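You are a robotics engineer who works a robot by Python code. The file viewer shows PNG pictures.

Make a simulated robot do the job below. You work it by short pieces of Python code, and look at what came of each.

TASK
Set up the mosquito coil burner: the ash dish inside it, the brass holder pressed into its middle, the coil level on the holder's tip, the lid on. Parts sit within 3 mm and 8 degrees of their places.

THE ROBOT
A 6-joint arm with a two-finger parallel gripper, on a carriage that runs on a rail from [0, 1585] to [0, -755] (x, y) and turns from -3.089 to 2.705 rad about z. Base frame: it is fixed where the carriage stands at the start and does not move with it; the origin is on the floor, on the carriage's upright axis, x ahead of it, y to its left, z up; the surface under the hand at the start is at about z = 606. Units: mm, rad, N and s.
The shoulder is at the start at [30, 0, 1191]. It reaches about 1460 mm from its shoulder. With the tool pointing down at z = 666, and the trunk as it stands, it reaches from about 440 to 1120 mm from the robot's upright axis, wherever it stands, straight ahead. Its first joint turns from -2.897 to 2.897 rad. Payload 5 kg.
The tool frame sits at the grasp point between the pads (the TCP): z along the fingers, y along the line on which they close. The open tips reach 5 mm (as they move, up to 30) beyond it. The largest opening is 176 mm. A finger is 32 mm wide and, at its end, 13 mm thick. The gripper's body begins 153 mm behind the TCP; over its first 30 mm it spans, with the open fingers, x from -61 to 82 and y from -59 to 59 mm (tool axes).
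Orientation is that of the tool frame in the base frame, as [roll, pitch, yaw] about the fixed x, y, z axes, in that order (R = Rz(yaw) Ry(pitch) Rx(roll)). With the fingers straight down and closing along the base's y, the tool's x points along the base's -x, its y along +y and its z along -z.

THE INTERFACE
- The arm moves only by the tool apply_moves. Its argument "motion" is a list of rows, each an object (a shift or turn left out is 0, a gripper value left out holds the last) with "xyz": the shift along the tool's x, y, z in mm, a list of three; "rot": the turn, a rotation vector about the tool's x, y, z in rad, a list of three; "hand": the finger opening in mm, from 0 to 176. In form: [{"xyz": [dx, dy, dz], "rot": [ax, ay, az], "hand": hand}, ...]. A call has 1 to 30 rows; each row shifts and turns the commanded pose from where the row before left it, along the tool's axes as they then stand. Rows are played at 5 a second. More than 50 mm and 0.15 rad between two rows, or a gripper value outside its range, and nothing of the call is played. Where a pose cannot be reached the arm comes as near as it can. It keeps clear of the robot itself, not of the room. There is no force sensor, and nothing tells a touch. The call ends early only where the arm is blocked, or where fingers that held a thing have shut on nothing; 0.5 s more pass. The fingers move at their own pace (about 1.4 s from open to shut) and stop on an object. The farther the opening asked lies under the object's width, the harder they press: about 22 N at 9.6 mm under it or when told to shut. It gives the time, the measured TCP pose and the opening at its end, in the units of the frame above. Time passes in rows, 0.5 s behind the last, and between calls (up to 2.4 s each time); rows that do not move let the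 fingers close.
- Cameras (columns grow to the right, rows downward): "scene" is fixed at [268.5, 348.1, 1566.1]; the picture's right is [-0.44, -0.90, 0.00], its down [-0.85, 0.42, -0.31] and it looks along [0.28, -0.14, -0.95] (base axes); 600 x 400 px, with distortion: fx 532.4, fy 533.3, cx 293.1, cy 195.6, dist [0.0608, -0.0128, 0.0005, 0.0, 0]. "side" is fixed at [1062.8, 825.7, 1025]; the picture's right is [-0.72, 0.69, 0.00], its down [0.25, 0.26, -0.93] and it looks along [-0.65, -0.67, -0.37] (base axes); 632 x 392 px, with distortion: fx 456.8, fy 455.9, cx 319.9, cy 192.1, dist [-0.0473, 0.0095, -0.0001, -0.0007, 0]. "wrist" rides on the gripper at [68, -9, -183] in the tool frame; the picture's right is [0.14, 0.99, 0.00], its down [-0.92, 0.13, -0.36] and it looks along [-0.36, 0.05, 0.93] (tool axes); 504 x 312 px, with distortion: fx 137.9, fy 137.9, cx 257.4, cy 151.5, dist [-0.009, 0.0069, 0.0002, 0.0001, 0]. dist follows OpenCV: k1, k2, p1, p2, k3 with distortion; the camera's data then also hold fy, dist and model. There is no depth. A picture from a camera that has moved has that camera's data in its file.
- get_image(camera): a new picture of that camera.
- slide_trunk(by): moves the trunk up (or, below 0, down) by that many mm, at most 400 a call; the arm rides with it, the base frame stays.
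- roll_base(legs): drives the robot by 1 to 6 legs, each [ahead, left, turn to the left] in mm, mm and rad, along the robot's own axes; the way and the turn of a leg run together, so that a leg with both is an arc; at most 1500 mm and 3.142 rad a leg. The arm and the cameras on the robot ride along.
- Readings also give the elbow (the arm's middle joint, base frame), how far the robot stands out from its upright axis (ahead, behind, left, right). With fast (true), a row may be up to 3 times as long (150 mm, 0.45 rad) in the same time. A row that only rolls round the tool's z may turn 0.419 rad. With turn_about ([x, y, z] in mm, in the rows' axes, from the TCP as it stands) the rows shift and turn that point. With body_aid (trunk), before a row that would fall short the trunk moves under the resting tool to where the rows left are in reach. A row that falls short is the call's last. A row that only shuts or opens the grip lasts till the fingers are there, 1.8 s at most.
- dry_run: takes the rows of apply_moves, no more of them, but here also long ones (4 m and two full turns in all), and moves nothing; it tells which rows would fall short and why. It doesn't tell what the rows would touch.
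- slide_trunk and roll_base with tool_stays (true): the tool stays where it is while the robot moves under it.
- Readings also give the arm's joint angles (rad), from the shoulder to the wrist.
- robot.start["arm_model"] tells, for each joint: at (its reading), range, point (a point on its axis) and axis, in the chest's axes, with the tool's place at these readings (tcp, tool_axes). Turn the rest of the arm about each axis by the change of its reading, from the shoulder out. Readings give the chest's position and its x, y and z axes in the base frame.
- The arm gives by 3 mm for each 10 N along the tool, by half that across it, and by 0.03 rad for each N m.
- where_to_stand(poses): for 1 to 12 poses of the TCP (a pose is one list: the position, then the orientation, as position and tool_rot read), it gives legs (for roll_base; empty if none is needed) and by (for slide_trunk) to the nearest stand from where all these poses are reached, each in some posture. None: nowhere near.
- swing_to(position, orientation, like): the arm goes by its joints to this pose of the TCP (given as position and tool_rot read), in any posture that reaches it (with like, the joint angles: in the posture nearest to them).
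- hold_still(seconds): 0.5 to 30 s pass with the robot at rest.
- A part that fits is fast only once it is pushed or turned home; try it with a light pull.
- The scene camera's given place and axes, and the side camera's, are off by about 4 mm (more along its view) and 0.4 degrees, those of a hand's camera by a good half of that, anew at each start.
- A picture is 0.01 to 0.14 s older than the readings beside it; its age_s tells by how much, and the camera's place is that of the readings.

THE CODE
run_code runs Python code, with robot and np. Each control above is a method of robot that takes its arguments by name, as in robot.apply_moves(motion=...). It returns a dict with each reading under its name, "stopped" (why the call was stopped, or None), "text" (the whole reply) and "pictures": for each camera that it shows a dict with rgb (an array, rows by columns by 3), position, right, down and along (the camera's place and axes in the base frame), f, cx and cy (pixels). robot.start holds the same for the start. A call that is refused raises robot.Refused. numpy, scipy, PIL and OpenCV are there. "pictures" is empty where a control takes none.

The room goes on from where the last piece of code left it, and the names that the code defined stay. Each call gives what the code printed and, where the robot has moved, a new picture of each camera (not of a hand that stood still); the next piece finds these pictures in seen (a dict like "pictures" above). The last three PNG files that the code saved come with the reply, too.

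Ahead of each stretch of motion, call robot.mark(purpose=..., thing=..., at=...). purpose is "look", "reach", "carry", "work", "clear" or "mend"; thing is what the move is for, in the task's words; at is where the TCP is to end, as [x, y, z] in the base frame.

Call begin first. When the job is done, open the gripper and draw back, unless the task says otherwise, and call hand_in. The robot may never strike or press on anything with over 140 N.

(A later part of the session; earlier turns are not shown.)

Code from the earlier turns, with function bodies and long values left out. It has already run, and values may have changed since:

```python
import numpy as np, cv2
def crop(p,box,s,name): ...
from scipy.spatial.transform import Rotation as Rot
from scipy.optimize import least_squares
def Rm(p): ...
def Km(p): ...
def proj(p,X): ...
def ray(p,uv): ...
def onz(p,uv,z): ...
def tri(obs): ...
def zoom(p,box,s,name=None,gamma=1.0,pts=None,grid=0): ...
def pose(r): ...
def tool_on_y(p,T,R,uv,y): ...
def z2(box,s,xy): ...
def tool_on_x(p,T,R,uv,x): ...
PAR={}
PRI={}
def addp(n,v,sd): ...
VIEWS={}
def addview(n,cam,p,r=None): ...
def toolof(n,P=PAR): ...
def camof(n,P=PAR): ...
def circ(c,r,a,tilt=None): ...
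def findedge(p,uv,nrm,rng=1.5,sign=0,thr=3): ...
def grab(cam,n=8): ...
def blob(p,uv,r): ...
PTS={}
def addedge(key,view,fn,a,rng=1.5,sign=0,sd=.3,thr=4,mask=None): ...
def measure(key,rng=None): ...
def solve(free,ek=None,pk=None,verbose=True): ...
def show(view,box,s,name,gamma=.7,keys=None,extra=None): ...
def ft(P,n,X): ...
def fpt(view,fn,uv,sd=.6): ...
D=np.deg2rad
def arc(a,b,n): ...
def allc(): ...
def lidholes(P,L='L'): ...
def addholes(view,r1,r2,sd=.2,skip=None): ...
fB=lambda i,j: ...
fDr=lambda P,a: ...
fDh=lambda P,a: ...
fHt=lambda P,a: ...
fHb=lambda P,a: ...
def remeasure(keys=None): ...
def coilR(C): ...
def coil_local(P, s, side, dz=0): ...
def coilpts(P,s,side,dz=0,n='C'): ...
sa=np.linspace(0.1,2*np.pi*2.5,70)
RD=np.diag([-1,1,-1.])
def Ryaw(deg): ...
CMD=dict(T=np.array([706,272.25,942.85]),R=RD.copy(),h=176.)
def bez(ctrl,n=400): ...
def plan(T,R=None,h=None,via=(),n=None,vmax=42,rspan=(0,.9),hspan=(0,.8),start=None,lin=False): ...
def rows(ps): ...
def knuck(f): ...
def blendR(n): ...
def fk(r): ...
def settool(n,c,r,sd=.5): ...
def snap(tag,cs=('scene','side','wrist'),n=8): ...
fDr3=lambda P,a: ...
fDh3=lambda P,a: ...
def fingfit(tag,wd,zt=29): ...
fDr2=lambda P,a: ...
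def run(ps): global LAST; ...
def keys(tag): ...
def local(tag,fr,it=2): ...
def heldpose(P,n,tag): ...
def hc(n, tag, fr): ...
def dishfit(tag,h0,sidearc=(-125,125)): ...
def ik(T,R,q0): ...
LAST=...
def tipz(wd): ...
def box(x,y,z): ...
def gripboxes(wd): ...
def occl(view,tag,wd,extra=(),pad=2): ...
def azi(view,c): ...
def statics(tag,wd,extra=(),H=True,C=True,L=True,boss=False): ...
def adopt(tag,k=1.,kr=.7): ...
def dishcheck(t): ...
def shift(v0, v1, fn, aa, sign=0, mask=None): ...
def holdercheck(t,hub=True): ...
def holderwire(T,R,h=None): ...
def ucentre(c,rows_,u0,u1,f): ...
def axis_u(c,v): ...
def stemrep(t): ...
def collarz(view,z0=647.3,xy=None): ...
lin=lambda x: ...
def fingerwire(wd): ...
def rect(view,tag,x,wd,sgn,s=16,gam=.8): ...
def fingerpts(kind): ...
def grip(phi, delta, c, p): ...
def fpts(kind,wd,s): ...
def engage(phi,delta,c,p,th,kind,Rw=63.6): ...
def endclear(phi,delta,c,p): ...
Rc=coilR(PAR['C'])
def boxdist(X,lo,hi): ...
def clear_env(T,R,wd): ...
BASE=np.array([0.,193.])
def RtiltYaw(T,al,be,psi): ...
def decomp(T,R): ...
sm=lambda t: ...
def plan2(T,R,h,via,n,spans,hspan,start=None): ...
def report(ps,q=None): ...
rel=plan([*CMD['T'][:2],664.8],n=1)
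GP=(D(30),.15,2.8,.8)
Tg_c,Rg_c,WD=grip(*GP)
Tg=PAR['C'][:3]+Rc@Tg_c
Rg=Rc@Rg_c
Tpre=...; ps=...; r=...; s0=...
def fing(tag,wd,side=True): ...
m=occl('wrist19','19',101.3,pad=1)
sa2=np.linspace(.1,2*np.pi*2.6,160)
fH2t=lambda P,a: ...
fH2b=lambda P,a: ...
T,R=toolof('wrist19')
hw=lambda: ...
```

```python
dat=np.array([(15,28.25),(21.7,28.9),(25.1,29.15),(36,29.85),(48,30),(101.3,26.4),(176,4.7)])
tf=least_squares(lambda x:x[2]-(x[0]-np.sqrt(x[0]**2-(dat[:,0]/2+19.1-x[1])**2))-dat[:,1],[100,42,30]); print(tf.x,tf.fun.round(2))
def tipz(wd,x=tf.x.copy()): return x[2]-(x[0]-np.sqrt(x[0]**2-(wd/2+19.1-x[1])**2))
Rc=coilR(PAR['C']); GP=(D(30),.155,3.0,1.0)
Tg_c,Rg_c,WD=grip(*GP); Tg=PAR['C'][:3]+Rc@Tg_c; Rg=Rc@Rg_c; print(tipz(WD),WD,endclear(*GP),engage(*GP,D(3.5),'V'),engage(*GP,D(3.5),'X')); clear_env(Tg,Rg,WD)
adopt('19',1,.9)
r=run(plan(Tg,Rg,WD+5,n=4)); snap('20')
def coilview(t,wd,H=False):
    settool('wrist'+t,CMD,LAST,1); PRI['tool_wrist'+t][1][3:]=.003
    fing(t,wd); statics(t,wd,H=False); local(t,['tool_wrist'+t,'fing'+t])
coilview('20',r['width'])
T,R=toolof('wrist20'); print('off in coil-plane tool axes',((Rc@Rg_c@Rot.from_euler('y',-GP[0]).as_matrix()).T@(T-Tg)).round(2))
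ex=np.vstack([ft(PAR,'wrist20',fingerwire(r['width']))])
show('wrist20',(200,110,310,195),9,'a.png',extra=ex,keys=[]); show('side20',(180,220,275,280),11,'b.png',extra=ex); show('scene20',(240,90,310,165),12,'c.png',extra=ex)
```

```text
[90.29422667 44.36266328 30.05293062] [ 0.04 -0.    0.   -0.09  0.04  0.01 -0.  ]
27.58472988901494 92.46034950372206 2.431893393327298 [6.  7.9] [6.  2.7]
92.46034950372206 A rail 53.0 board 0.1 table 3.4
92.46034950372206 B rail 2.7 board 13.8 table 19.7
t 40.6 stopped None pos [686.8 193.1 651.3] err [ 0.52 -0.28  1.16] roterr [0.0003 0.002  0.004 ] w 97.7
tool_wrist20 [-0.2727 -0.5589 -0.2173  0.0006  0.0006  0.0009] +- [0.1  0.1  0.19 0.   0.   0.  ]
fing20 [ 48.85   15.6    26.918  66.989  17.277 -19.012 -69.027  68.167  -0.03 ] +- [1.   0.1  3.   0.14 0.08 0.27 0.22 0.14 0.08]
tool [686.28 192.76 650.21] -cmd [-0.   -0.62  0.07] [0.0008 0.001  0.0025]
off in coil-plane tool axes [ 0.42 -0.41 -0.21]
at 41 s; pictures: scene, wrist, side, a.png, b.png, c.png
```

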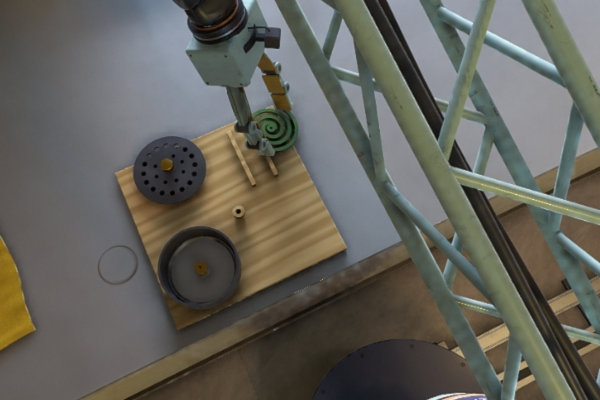

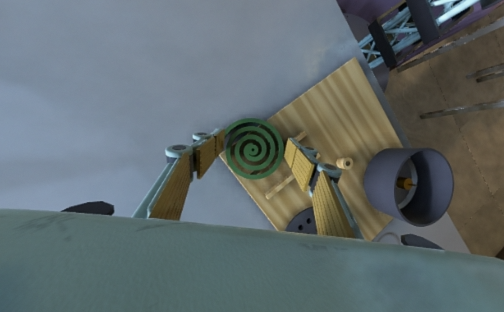

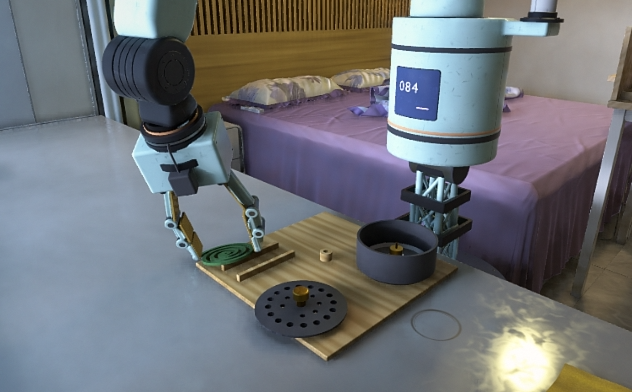

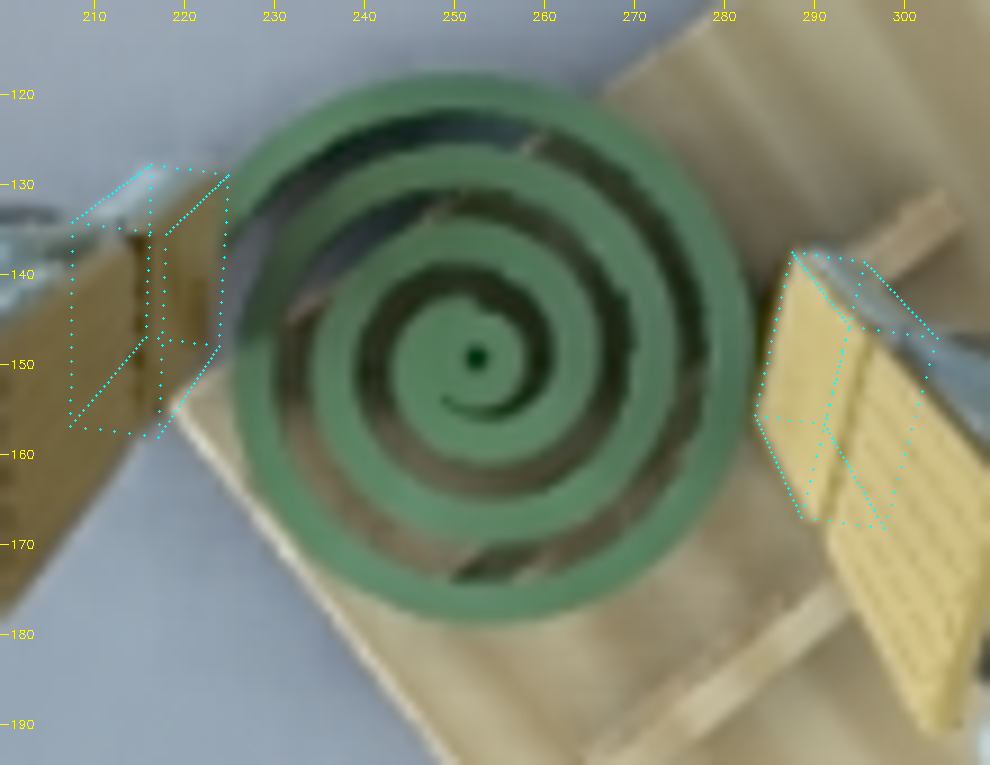

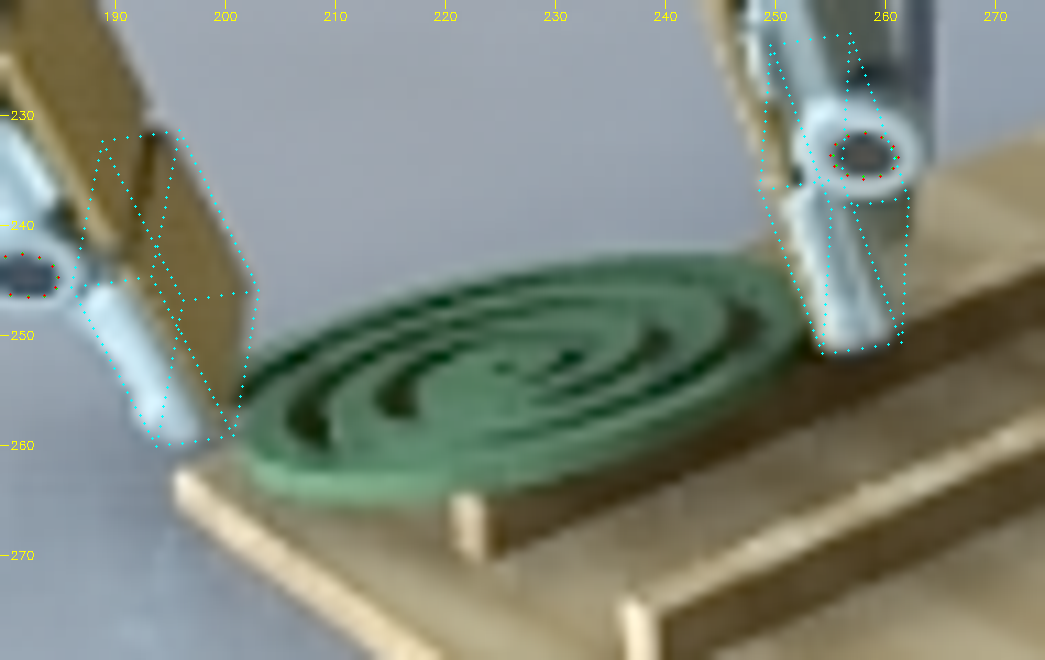

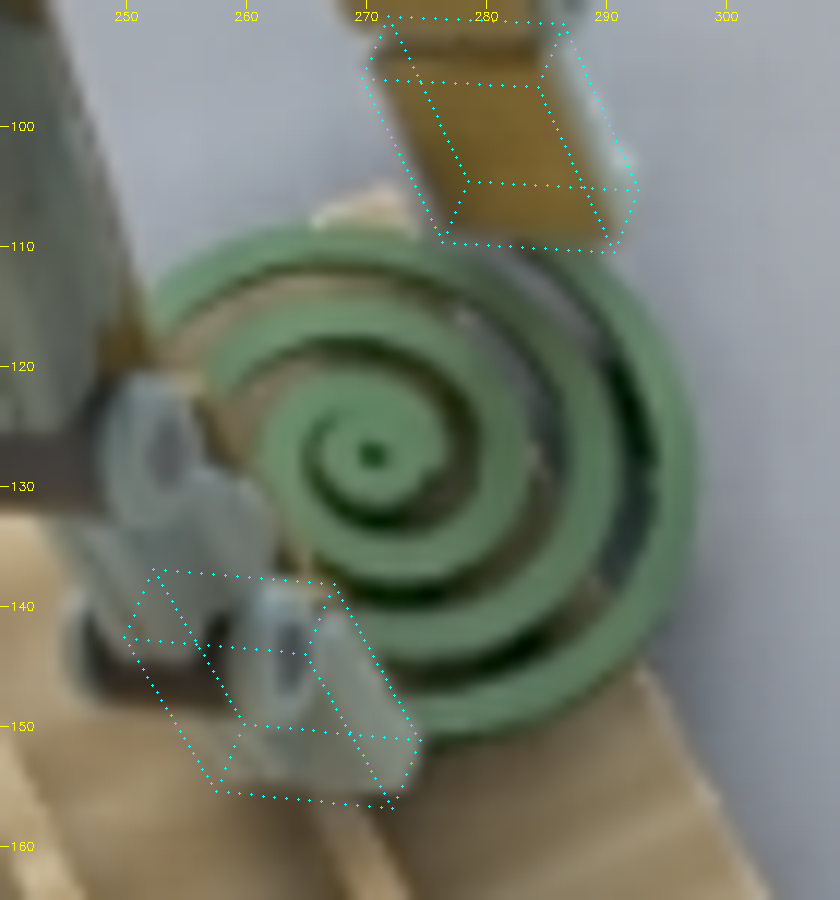

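```python
F=Rc@Rg_c@Rot.from_euler('y',-GP[0]).as_matrix()
b=CMD['T']+F@[-.2,.35,.4]
ps=plan(b,h=WD+1.5,n=1,hspan=(0,1)); ps.append(dict(ps[-1],h=85.5)); ps.append(dict(ps[-1]))
r=run(ps)
if r['width']>89:
    robot.mark(purpose='carry',thing='coil',at=[490,416,685])
    r=run(plan(b+Rc[:,2]*12,n=4))
snap('21')
def heldcoil(P,n,tag):
    T,R=toolof('wrist'+tag,P); h=P[n]; return T+R@h[:3], R@Rg_c.T@Rot.from_rotvec(h[3:]).as_matrix()
def hcoil(n,tag,side,dz=0):
    def f(P,a):
        o,Q=heldcoil(P,n,tag); return coil_local(P,a,side,dz)@Q.T+o
    return f
hC0=np.r_[-Rg_c.T@Tg_c,0,0,0]; print(hC0)
addp('hC21',hC0,np.array([2,2,2,.1,.1,.1]))
ex=np.vstack([ft(PAR,'wrist21',fingerwire(r['width'])),hcoil('hC21','21',1)(PAR,np.linspace(0,12,100))])
show('wrist21',(200,110,310,195),9,'a.png',extra=ex,keys=[]); show('side21',(180,220,275,280),11,'b.png',extra=ex); show('scene21',(240,90,310,165),12,'c.png',extra=ex)
```

```text
t 41.6 stopped None pos [687.  192.1 649.8] err [ 0.83 -1.75 -0.04] roterr [0.0003 0.002  0.004 ] w 92.0
t 42.7 stopped None pos [685.8 189.8 661.3] err [-0.36 -1.4  -0.24] roterr [0.0003 0.002  0.004 ] w 92.0
[-10.36591806  -3.52077355  24.34582896   0.           0.           0.        ]
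at 43 s; pictures: scene, wrist, side, a.png, b.png, c.png
```

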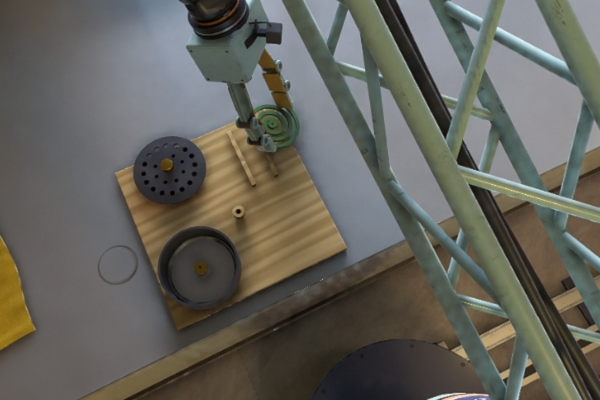

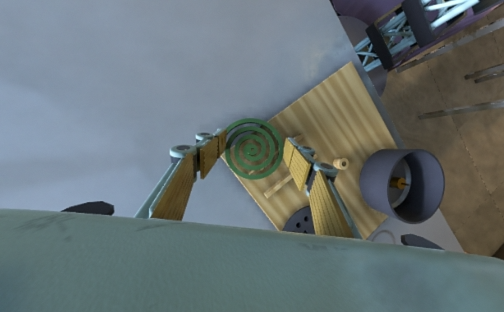

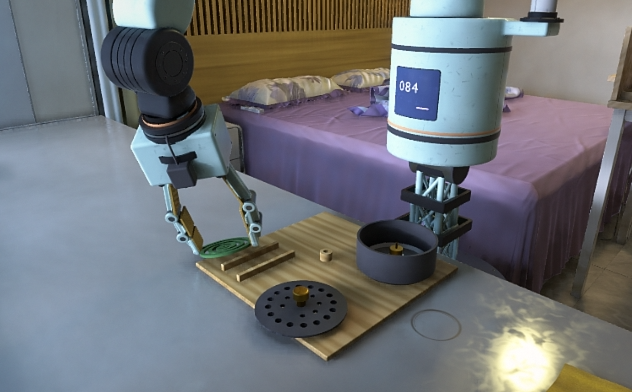

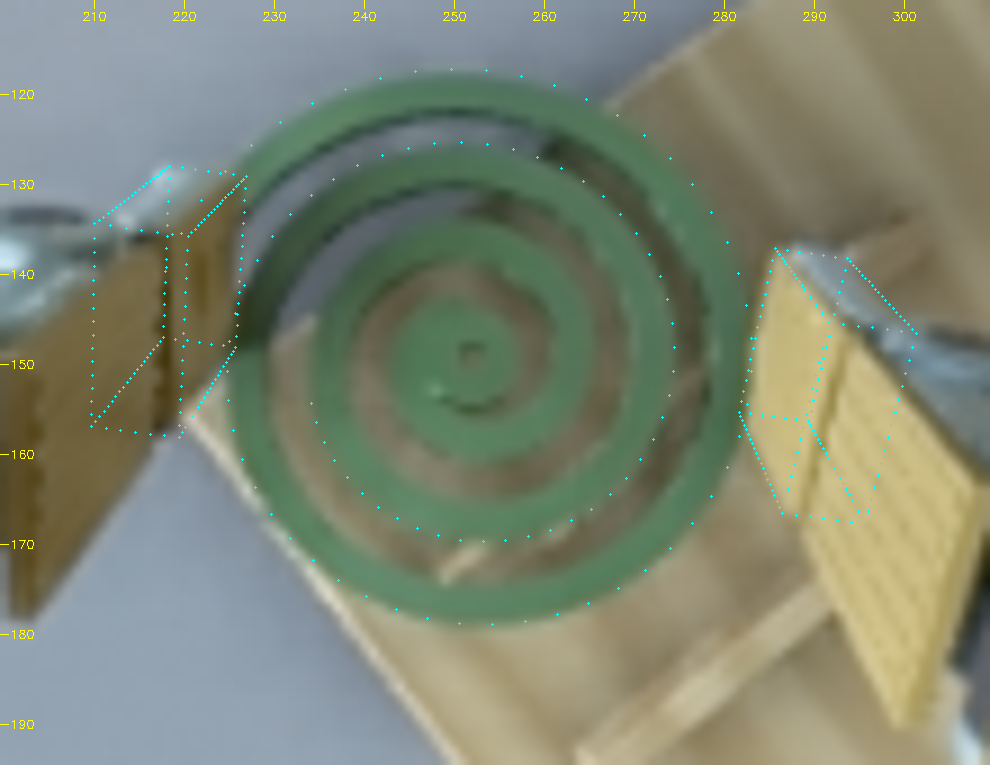

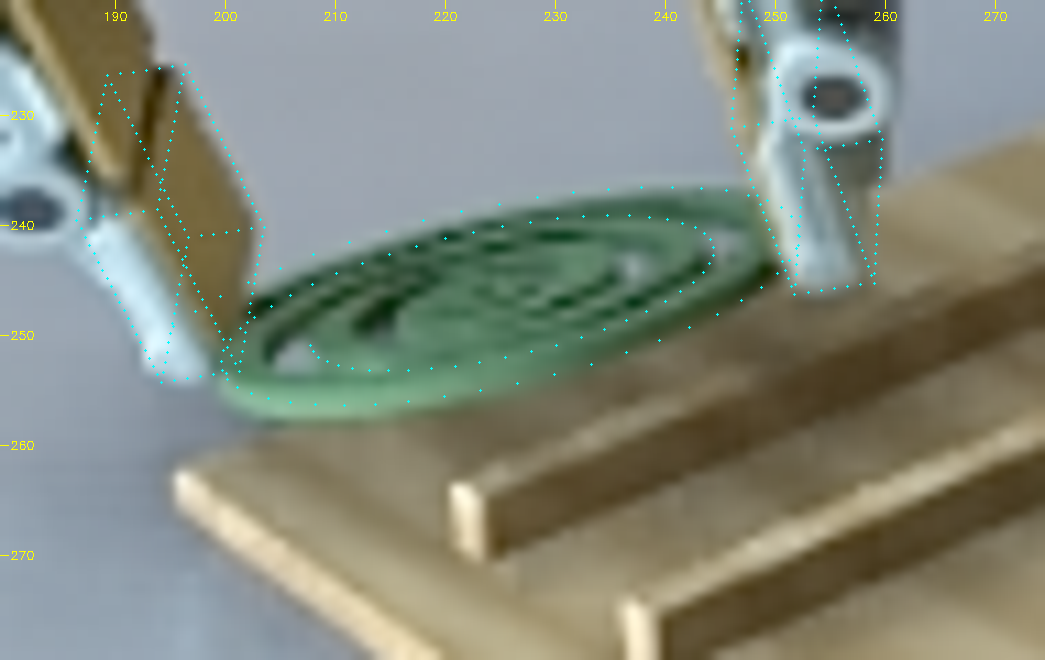

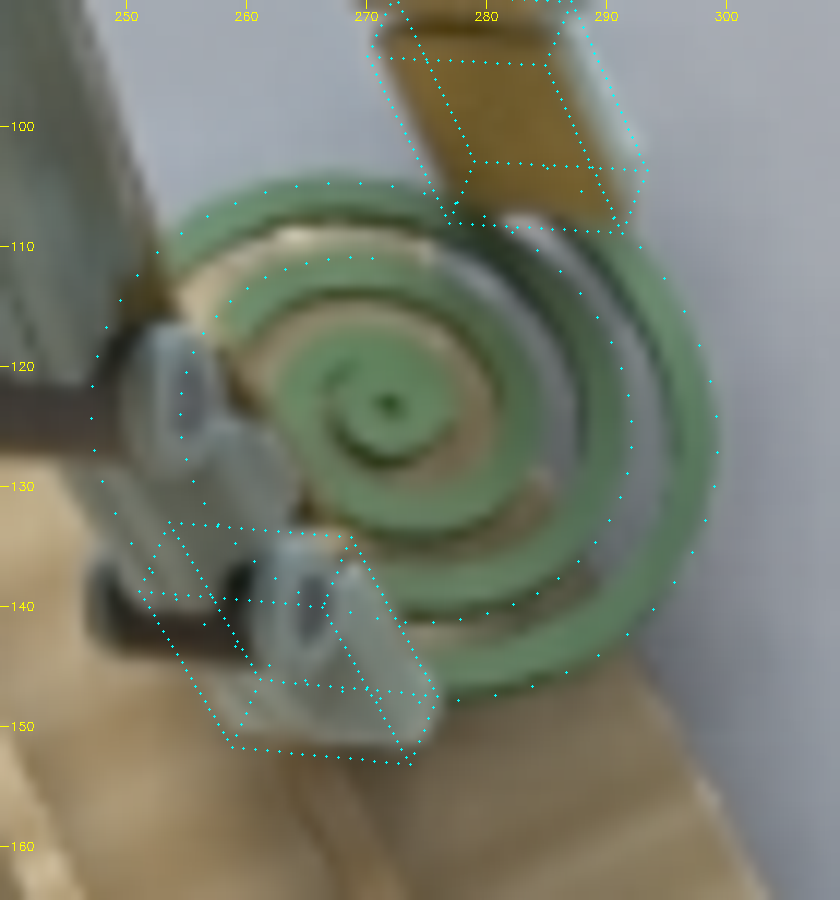

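```python
def coilfit(t,h0,wd=92,scene=False,sidemask=None,tool=True,sd=None):
    n='hC'+t; addp(n,h0,np.array([2,2,2,.1,.1,.03]) if sd is None else sd)
    if tool:
        settool('wrist'+t,VIEWS['wrist'+t]['cmd'],LAST,1); PRI['tool_wrist'+t][1][3:]=.003
        fing(t,wd); statics(t,wd,[hcoil(n,t,1)(PAR,np.linspace(0,6.3,40))],H=False,C=False)
        local(t,['tool_wrist'+t,'fing'+t])
    v='wrist'+t; m=occl(v,t,wd,pad=1)
    for q in(1,-1): addedge(('C',q,v),v,hcoil(n,t,q),sa2,rng=1.2,sd=.35,mask=m)
    v='side'+t; m0=occl(v,t,wd,pad=1); m=m0 if sidemask is None else (lambda uv:m0(uv)&sidemask(uv))
    addedge(('C',1,v),v,hcoil(n,t,1),np.linspace(.2,2.7,26),rng=1.5,sd=.3,mask=m); addedge(('Cb',1,v),v,hcoil(n,t,1,1),np.linspace(3.3,6,26),rng=1.5,sd=.3,mask=m)
    if scene:
        v='scene'+t; m=occl(v,t,wd,pad=1)
        for q in(1,-1): addedge(('C',q,v),v,hcoil(n,t,q),sa,rng=1.,sd=.45,mask=m)
    local(t,[n],3)
    o,Q=heldcoil(PAR,n,t); print('eye top',o.round(2),'normal',Q[:,2].round(3),'rel pitch',np.degrees(np.arctan2(*( (toolof('wrist'+t)[1].T@Q[:,2])[[0,2]]*[1,-1]))).round(1))
    return n
h0=hC0.copy(); h0[3]=.08
coilfit('21',h0,scene=True)
r=robot.hold_still(seconds=1); LAST=r; snap('22'); coilfit('22',PAR['hC21'],scene=True)
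show('side21',(180,220,275,280),11,'a.png'); show('side22',(180,220,275,280),11,'b.png'); show('wrist22',(200,110,310,195),9,'c.png')
```

```text
tool_wrist21 [-0.147  -0.3697 -0.4226  0.0007  0.001  -0.0008] +- [0.24 0.32 0.25 0.   0.   0.  ]
fing21 [ 46.     15.6    27.639  63.889  17.308 -17.886 -68.101  65.09   -0.032] +- [1.   0.1  3.   0.14 0.08 0.31 0.25 0.14 0.09]
tool [685.99 190.23 660.82] -cmd [-0.16 -0.97 -0.72] [0.0006 0.0013 0.0007]
hC21 [-10.189  -3.814  22.74    0.039   0.05    0.048] +- [0.05 0.05 0.1  0.   0.   0.02]
tool [685.99 190.23 660.82] -cmd [-0.16 -0.97 -0.72] [0.0006 0.0013 0.0007]
eye top [686.91 191.33 635.65] normal [-0.    -0.283  0.959] rel pitch 32.6
tool_wrist22 [ 0.1469 -0.6851 -0.3991  0.0002  0.0016 -0.0007] +- [0.24 0.32 0.25 0.   0.   0.  ]
fing22 [ 46.     15.6    27.639  63.733  17.334 -18.122 -68.168  65.082  -0.046] +- [1.   0.1  3.   0.14 0.08 0.31 0.24 0.14 0.09]
tool [686.24 189.98 660.74] -cmd [ 0.08 -1.22 -0.8 ] [-0.0001  0.002   0.0009]
hC22 [-10.133  -3.797  22.682   0.039   0.051   0.06 ] +- [0.05 0.06 0.09 0.   0.   0.02]
tool [686.24 189.98 660.74] -cmd [ 0.08 -1.22 -0.8 ] [-0.0001  0.002   0.0009]
eye top [687.1  191.04 635.65] normal [ 0.001 -0.283  0.959] rel pitch 32.6
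at 44 s; pictures: scene, wrist, side, a.png, b.png, c.png
```

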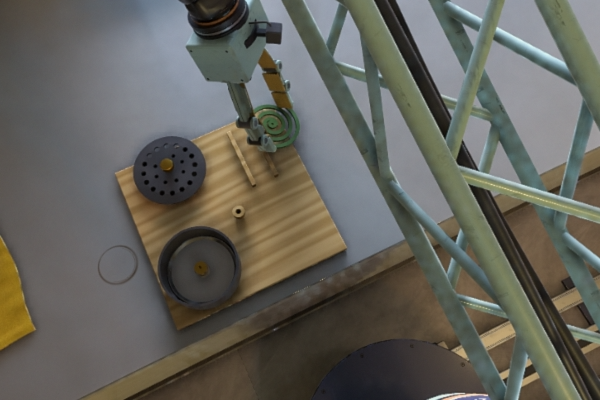

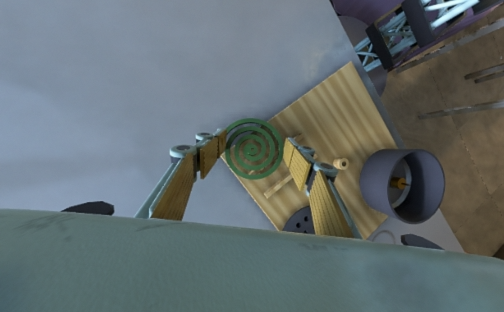

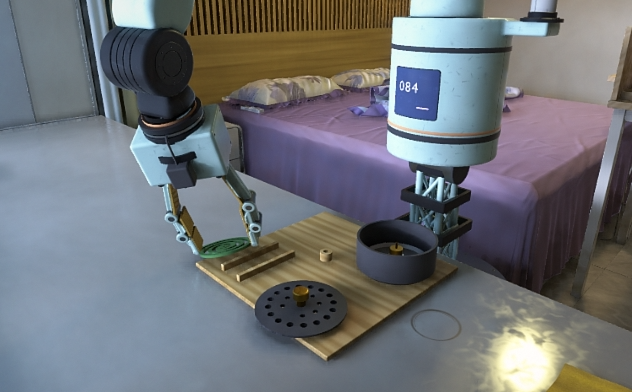

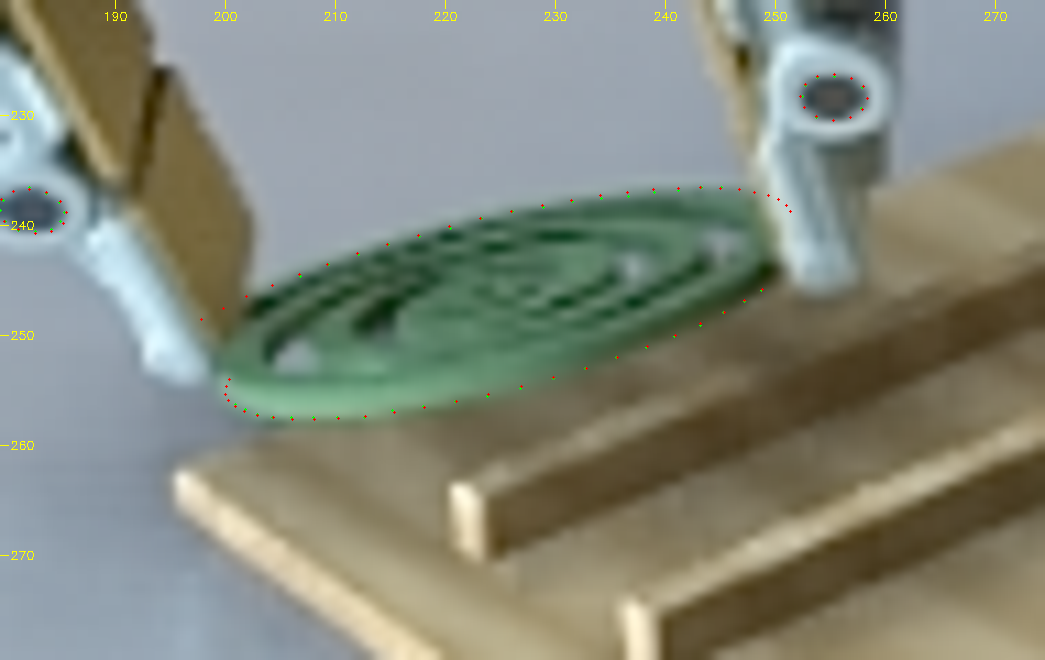

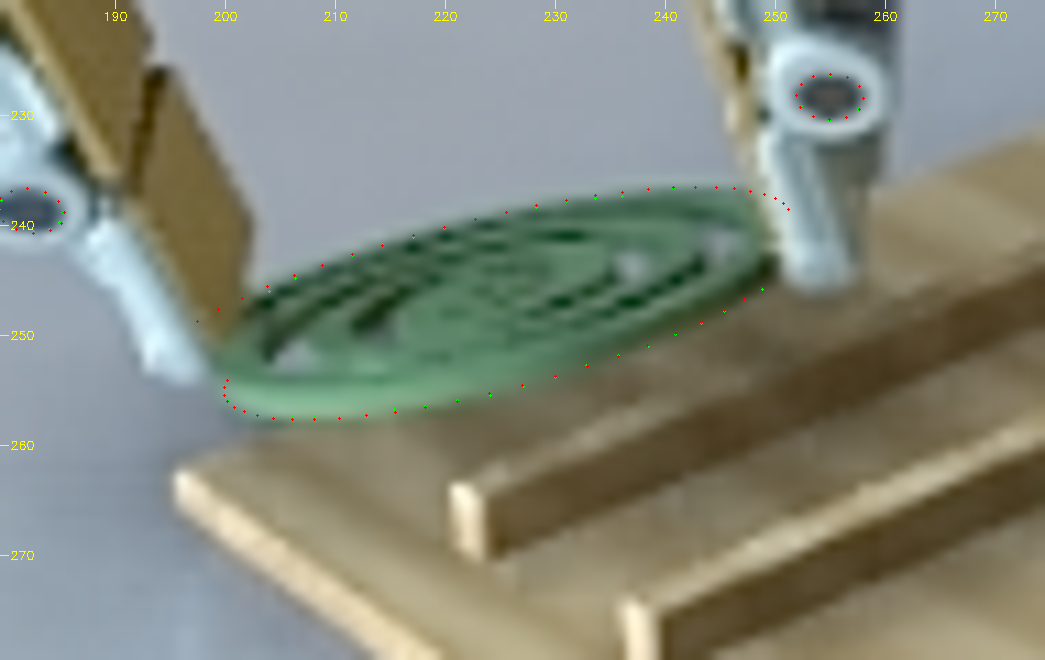

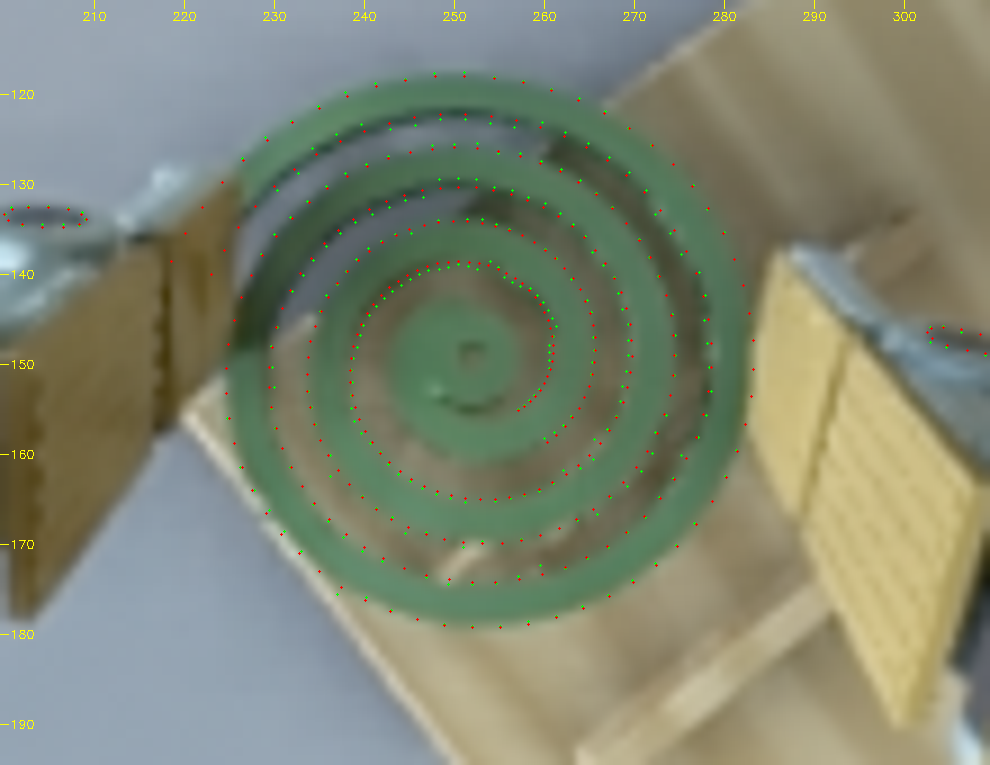

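```python
hC=PAR['hC22'].copy()
def Rplace(phi,th,psi):
    return Ryaw(psi)@Rot.from_euler('x',-th,degrees=True).as_matrix()@Rot.from_euler('y',phi,degrees=True).as_matrix()
def eyebot(h): 
    Q=Rg_c.T@Rot.from_rotvec(h[3:]).as_matrix(); return h[:3]-Q[:,2]*PAR['Cd'][3],Q[:,2]
def engage2(R,h,kind,wd=92,Rw=63.6,off=(0,0,0)):
    e,n=eyebot(h); out=[]
    for s in(-1,1):
        X=(fpts(kind,wd,s)-e)@R.T+off; bad=np.hypot(X[:,0],X[:,1])>Rw; out.append(X[bad,2].min()-10)
    return np.round(out,1)
e,n=eyebot(hC)
for s in(-1,1): print('corner below coil bottom',s,-(np.array([-15.7,s*46,tipz(92)])-e)@n)
for phi in(32.6,35,37):
    for th in(2,3,3.5,4,5):
        R=Rplace(phi,th,35); print(phi,th,'tilt',np.degrees(np.arccos((R@n)[2])).round(1),engage2(R,hC,'V'),engage2(R,hC,'X'),engage2(R,hC,'V',Rw=63.9),engage2(R,hC,'X',Rw=63.9))
PIN=np.array([489.65,419.52,659.0])
Rp=Rplace(34.5,3.3,35); Tp=PIN+[0,0,19]-Rp@e; s0=CMD['T'].copy(); print(Tp,decomp(Tp,Rp))
ps=plan(Tp,Rp,via=[s0+[0,0,60],s0+[-30,30,75],Tp+[20,-20,40],Tp+[0,0,25]],n=22,rspan=(.05,.85))
report(ps[::2]+ps[-1:]); print(robot.dry_run(motion=rows(ps+plan(Tp-[0,0,28],start=ps[-1],n=2)))['text'])
```

```text
corner below coil bottom -1 0.7760356199618614
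corner below coil bottom 1 4.961660705815849
32.6 2 tilt 4.6 [8.4 4.7] [ 8.4 -1. ] [9.7 5.4] [9.7 0.1]
32.6 3 tilt 5.6 [6.5 6.5] [6.5 0.6] [7.3 6.6] [7.3 1.7]
32.6 3.5 tilt 6.1 [5.5 7.2] [5.5 1.7] [6.3 7.2] [6.3 2.8]
32.6 4 tilt 6.6 [4.6 7.8] [4.6 2.8] [5.4 7.8] [5.4 3.3]
32.6 5 tilt 7.6 [3.  8.9] [3.  4.4] [3.9 8.9] [3.9 5.5]
35 2 tilt 5.2 [8.2 5.4] [8.2 0.1] [9.  5.4] [9.  1.3]
35 3 tilt 6.1 [6.3 6.6] [6.3 1.8] [7.1 6.6] [7.1 2.9]
35 3.5 tilt 6.6 [5.3 7.1] [5.3 2.9] [6.1 7.1] [6.1 4. ]
35 4 tilt 7.0 [4.4 7.7] [4.4 3.4] [5.2 7.7] [5.2 4.6]
35 5 tilt 8.0 [2.8 8.9] [2.8 5.6] [3.2 8.9] [3.2 6.8]
37 2 tilt 6.4 [7.6 5.3] [7.6 0.6] [8.3 5.3] [8.3 1.8]
37 3 tilt 7.1 [5.7 6.5] [5.7 2.9] [6.5 6.5] [6.5 4.1]
37 3.5 tilt 7.5 [5.1 7.1] [5.1 3.4] [5.9 7.1] [5.9 4.6]
37 4 tilt 7.9 [4.2 7.7] [4.2 4.5] [4.9 7.7] [4.9 5.7]
37 5 tilt 8.8 [2.3 8.9] [2.3 6.8] [3.1 8.9] [3.1 8. ]
[492.35085809 423.75977714 707.05644688] [ 0.60269307 -0.05055104  0.61303879]
[686. 191. 664.] 86 [-0.06  1.15  1.73 -0.22  0.64 -0.56] wall 163.2 zmin 623.0
[685. 193. 679.] 86 [-0.07  1.13  1.74 -0.22  0.66 -0.55] wall 163.2 zmin 639.0
[674. 204. 702.] 86 [-0.09  1.1   1.77 -0.22  0.68 -0.51] wall 153.4 zmin 662.0
[653. 230. 718.] 86 [-0.13  1.07  1.8  -0.22  0.7  -0.45] wall 124.6 zmin 678.0
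[625. 263. 727.] 86 [-0.19  1.06  1.84 -0.21  0.72 -0.37] wall 86.5 zmin 688.0
[596. 299. 732.] 86 [-0.26  1.06  1.87 -0.18  0.73 -0.29] wall 50.2 zmin 694.0
[566. 335. 735.] 86 [-0.32  1.06  1.89 -0.15  0.75 -0.22] wall 37.0 zmin 698.0
[539. 369. 734.] 86 [-0.38  1.06  1.9  -0.11  0.76 -0.17] wall 51.7 zmin 698.0
[515. 397. 730.] 86 [-0.43  1.07  1.91 -0.08  0.76 -0.13] wall 26.8 zmin 694.0
[498. 418. 722.] 86 [-0.47  1.08  1.91 -0.05  0.75 -0.11] wall 17.4 zmin 686.0
[492. 424. 709.] 86 [-0.48  1.1   1.91 -0.04  0.73 -0.11] wall 11.8 zmin 674.0
[492. 424. 707.] 86 [-0.48  1.11  1.91 -0.04  0.73 -0.11] wall 9.8 zmin 671.0
every row is in reach
at 44 s; pictures: scene, wrist, side
```

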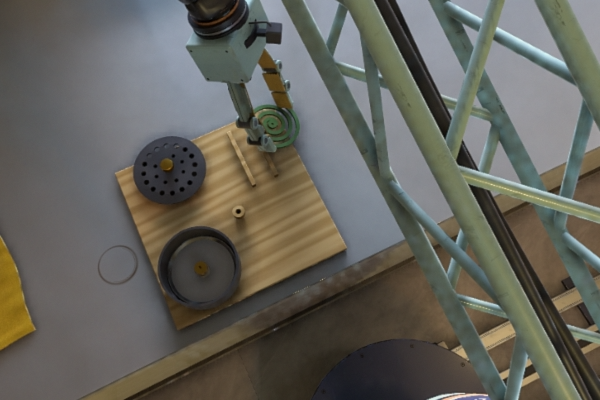

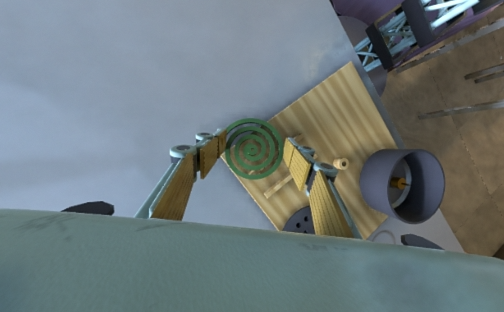

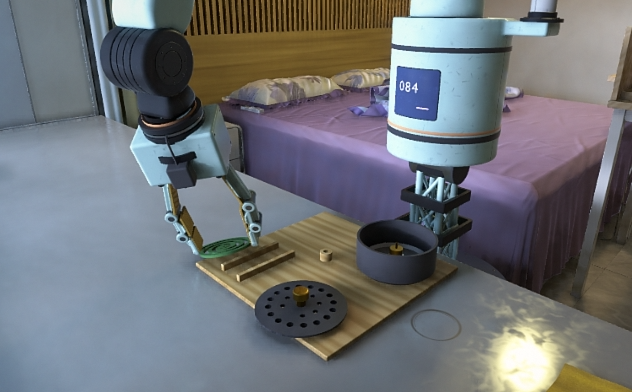

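```python
Rp=Rplace(34,3.0,35); Tp=PIN+[0,0,17]-Rp@e
robot.mark(purpose='carry',thing='coil',at=(Tp-[0,0,22]).round(1).tolist())
ps=plan(Tp,Rp,via=[s0+[0,0,55],s0+[-30,30,65],Tp+[20,-20,35],Tp+[0,0,20]],n=22,rspan=(.05,.85))
r=run(ps); snap('23')
if r['width']>90:
    coilfit('23',hC)
    def coilrep(t):
        n='hC'+t; T,R=toolof('wrist'+t); e_,n_=eyebot(PAR[n]); E=T+R@e_; print('eye bottom - pin',(E-PIN).round(2),'in yaw35 axes',(Ryaw(35).T@(E-PIN)).round(2))
        off=np.r_[(E-PIN)[:2],0]; print('engage',engage2(R,PAR[n],'V',off=off),engage2(R,PAR[n],'X',off=off))
        show('wrist'+t,(195,95,315,205),8,'a.png'); show('side'+t,(340,185,455,290),9,'b.png'); return E
    E=coilrep('23')
```

```text
t 48.4 stopped None pos [492.2 421.8 704.8] err [ 0.14 -1.94 -0.29] roterr [0.0013 0.0016 0.0041] w 92.0
tool_wrist23 [-0.2759 -0.4567 -0.0595  0.0015  0.0003  0.0007] +- [0.16 0.14 0.19 0.   0.   0.  ]
fing23 [ 46.     15.6    27.639  63.807  17.22  -18.385 -68.277  65.067  -0.056] +- [1.   0.1  3.   0.15 0.08 0.31 0.24 0.13 0.08]
tool [491.54 422.78 704.74] -cmd [-0.52 -0.96 -0.35] [0.0019 0.0004 0.0027]
hC23 [-9.763 -4.038 21.952  0.027  0.043  0.045] +- [0.06 0.06 0.16 0.   0.01 0.02]
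tool [491.54 422.78 704.74] -cmd [-0.52 -0.96 -0.35] [0.0019 0.0004 0.0027]
eye top [489.72 418.13 680.89] normal [ 0.083 -0.055  0.995] rel pitch 31.9
eye bottom - pin [-0.3  -1.14 17.44] in yaw35 axes [  0.91  -0.76 -17.44]
engage [4.2 5.9] [4.2 1.4]
at 48 s; pictures: scene, wrist, side, a.png, b.png
```

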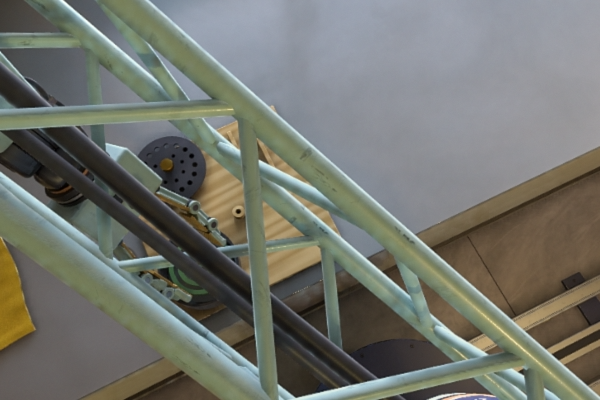

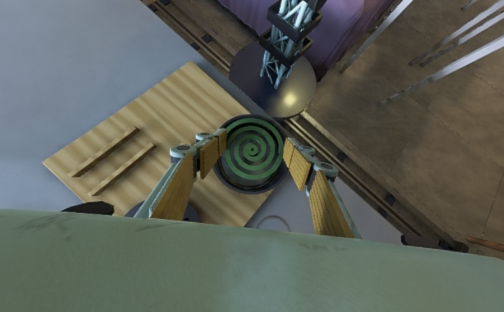

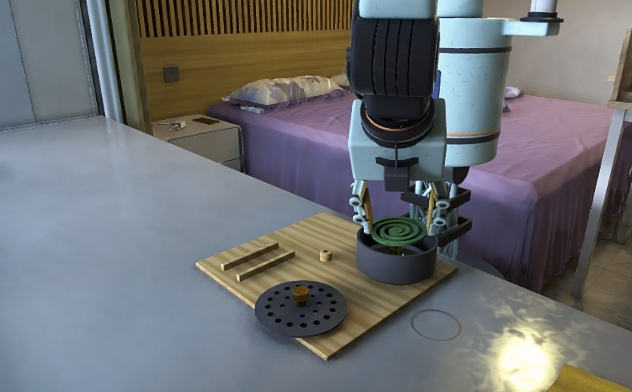

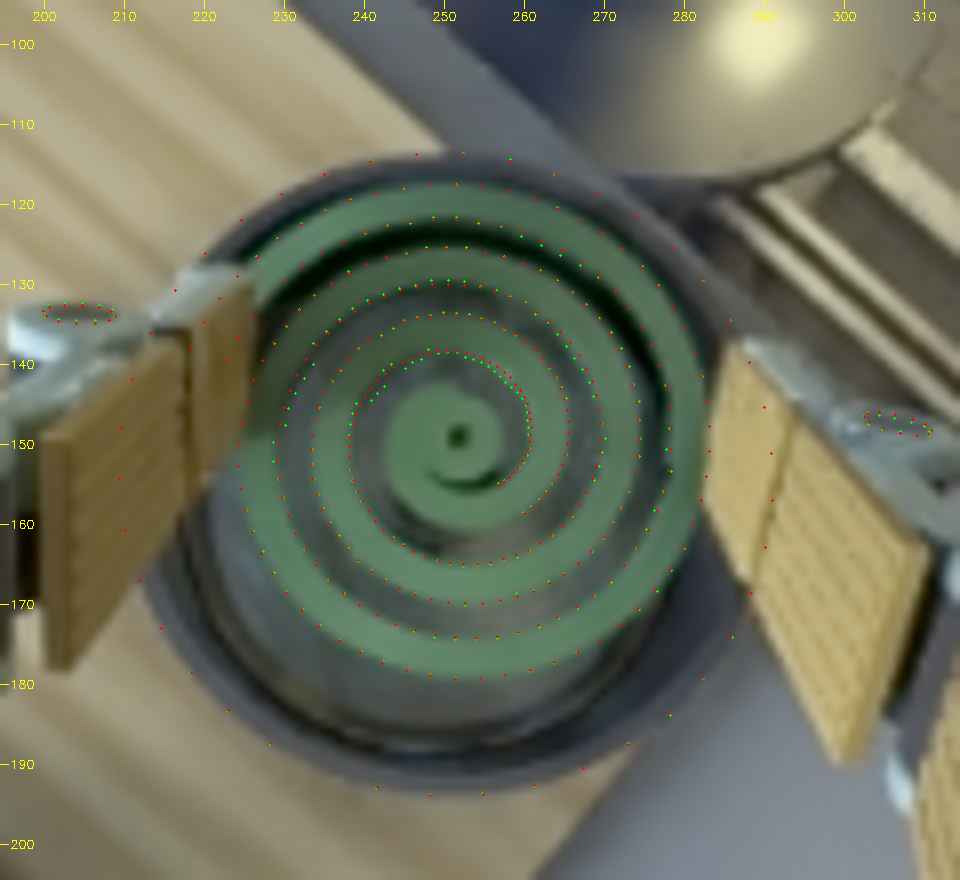

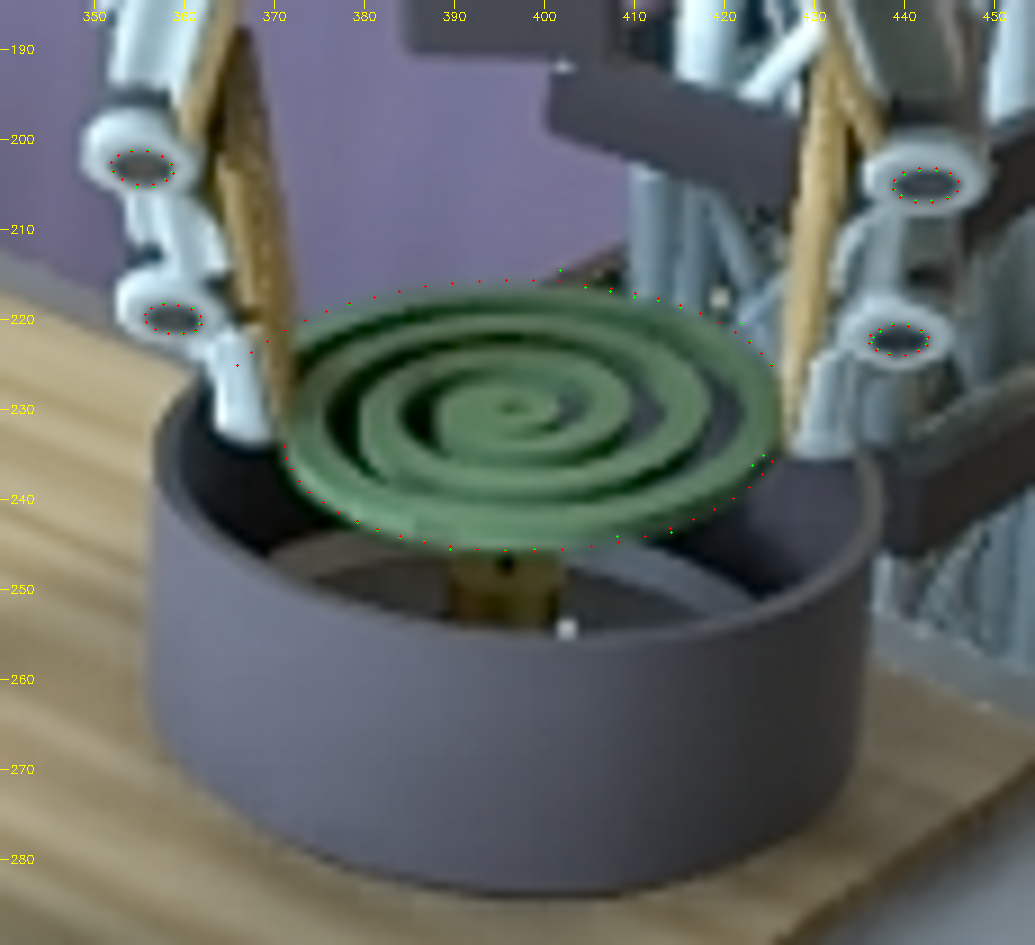

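```python
def gspot(c,uv,r,f=lambda x:x[...,1],aniso=False):
    y,x=np.mgrid[int(uv[1]-r-1):int(uv[1]+r+2),int(uv[0]-r-1):int(uv[0]+r+2)]; I=f(c['rgbf'][y,x]); k=np.hypot(x-uv[0],(y-uv[1])*(2 if aniso else 1))<r
    mod=lambda q:q[0]+q[6]*(x-uv[0])+q[7]*(y-uv[1])-q[1]*np.exp(-(((x-q[2])/q[4])**2+((y-q[3])/q[5])**2)**1.3)
    s=least_squares(lambda q:(mod(q)-I)[k],[np.median(I[k]),np.ptp(I[k]),*uv,1.4,.9 if aniso else 1.4,0,0]); return s.x[2:4],s.x
def eyerep(t):
    n='hC'+t; o,Q=heldcoil(PAR,n,t); cw,cs=camof('wrist'+t),camof('side'+t)
    uw,xw=gspot(cw,proj(cw,o)[0],3.8); uw2,_=gspot(cw,proj(cw,o)[0],3.8,lambda x:x[...,1]-x[...,0]); us,xs=gspot(cs,proj(cs,o)[0],3.9,aniso=True)
    print('wrist eye',uw.round(2),uw2.round(2),'model',proj(cw,o)[0].round(2),'side eye',us.round(2),'model',proj(cs,o)[0].round(2))
    X,rr=tri([(cw,uw),(cs,us)]); Xw=onz(cw,[uw],o[2])[0]
    # burner centre from this wrist picture alone
    sv=PAR['B'].copy(); solve(['B'],[('Bo','wrist'+t)],[],verbose=False); dB=PAR['B']-sv; PAR['B']=sv
    Y=Ryaw(35).T
    print('eye bottom-pin (yaw axes): tri',(Y@(X-Q[:,2]*4.5-PIN)).round(2),'wrist only',(Y@(Xw-Q[:,2]*4.5-PIN)).round(2),'rim shift',(Y@np.r_[dB,0]).round(2))
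eyerep('23')
for t in('19','20'):
    cw=camof('wrist'+t); print(t,gspot(cw,proj(cw,PAR['C'][:3])[0],3.8)[0].round(2),proj(cw,PAR['C'][:3]).round(2))
```

```text
wrist eye [251.86 149.16] [251.81 149.24] model [251.83 149.3 ] side eye [396.45 229.72] model [396.48 229.67]
eye bottom-pin (yaw axes): tri [  1.2   -0.77 -17.17] wrist only [  1.15  -0.74 -17.41] rim shift [ 0.   -0.01  0.  ]
19 [252.21 150.71] [[252.05 150.65]]
20 [252.48 149.36] [[252.35 149.49]]
at 48 s; pictures: none, as the robot has not moved
```

```python
Y35=Ryaw(35); b=CMD['T']+Y35@[-1.05,.76,0]
r=run(plan(b-[0,0,15],via=[b-[0,0,2]],n=6)); snap('24')
def rimmask(uv):
    U=proj(camof('side0'),fB(1,2)(PAR,arc(-55,125,90))); o=np.argsort(U[:,0]); return uv[:,1]<np.interp(uv[:,0],U[o,0],U[o,1])-1.8
coilfit('24',PAR['hC23'],sidemask=rimmask); E=coilrep('24'); eyerep('24')
```

```text
t 49.9 stopped None pos [491.3 423.9 689.7] err [-1.18 -1.06 -0.39] roterr [0.0013 0.0016 0.0041] w 92.0
tool_wrist24 [-0.4459 -0.6147 -0.8465  0.0019  0.0002  0.0012] +- [0.15 0.13 0.19 0.   0.   0.  ]
fing24 [ 46.     15.6    27.639  63.86   17.227 -18.437 -68.348  64.984  -0.036] +- [1.   0.1  3.   0.15 0.08 0.31 0.24 0.13 0.08]
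tool [491.75 424.05 688.93] -cmd [-0.73 -0.92 -1.15] [0.0024 0.0004 0.0034]
hC24 [-8.659 -4.086 20.078  0.084  0.039  0.065] +- [0.09 0.06 0.2  0.   0.   0.01]
tool [491.75 424.05 688.93] -cmd [-0.73 -0.92 -1.15] [0.0024 0.0004 0.0034]
eye top [490.14 419.35 667.25] normal [ 0.032 -0.079  0.996] rel pitch 35.0
eye bottom - pin [0.34 0.18 3.79] in yaw35 axes [-0.38 -0.05 -3.79]
engage [4.5 3. ] [ 4.5 -3.5]
wrist eye [251.88 149.16] [251.81 149.16] model [251.84 149.06] side eye [396.41 235.32] model [396.41 237.2 ]
eye bottom-pin (yaw axes): tri [-1.55 -0.25 -7.91] wrist only [-0.54  0.03 -3.77] rim shift [-0.   -0.03  0.  ]
at 50 s; pictures: scene, wrist, side, a.png, b.png
```

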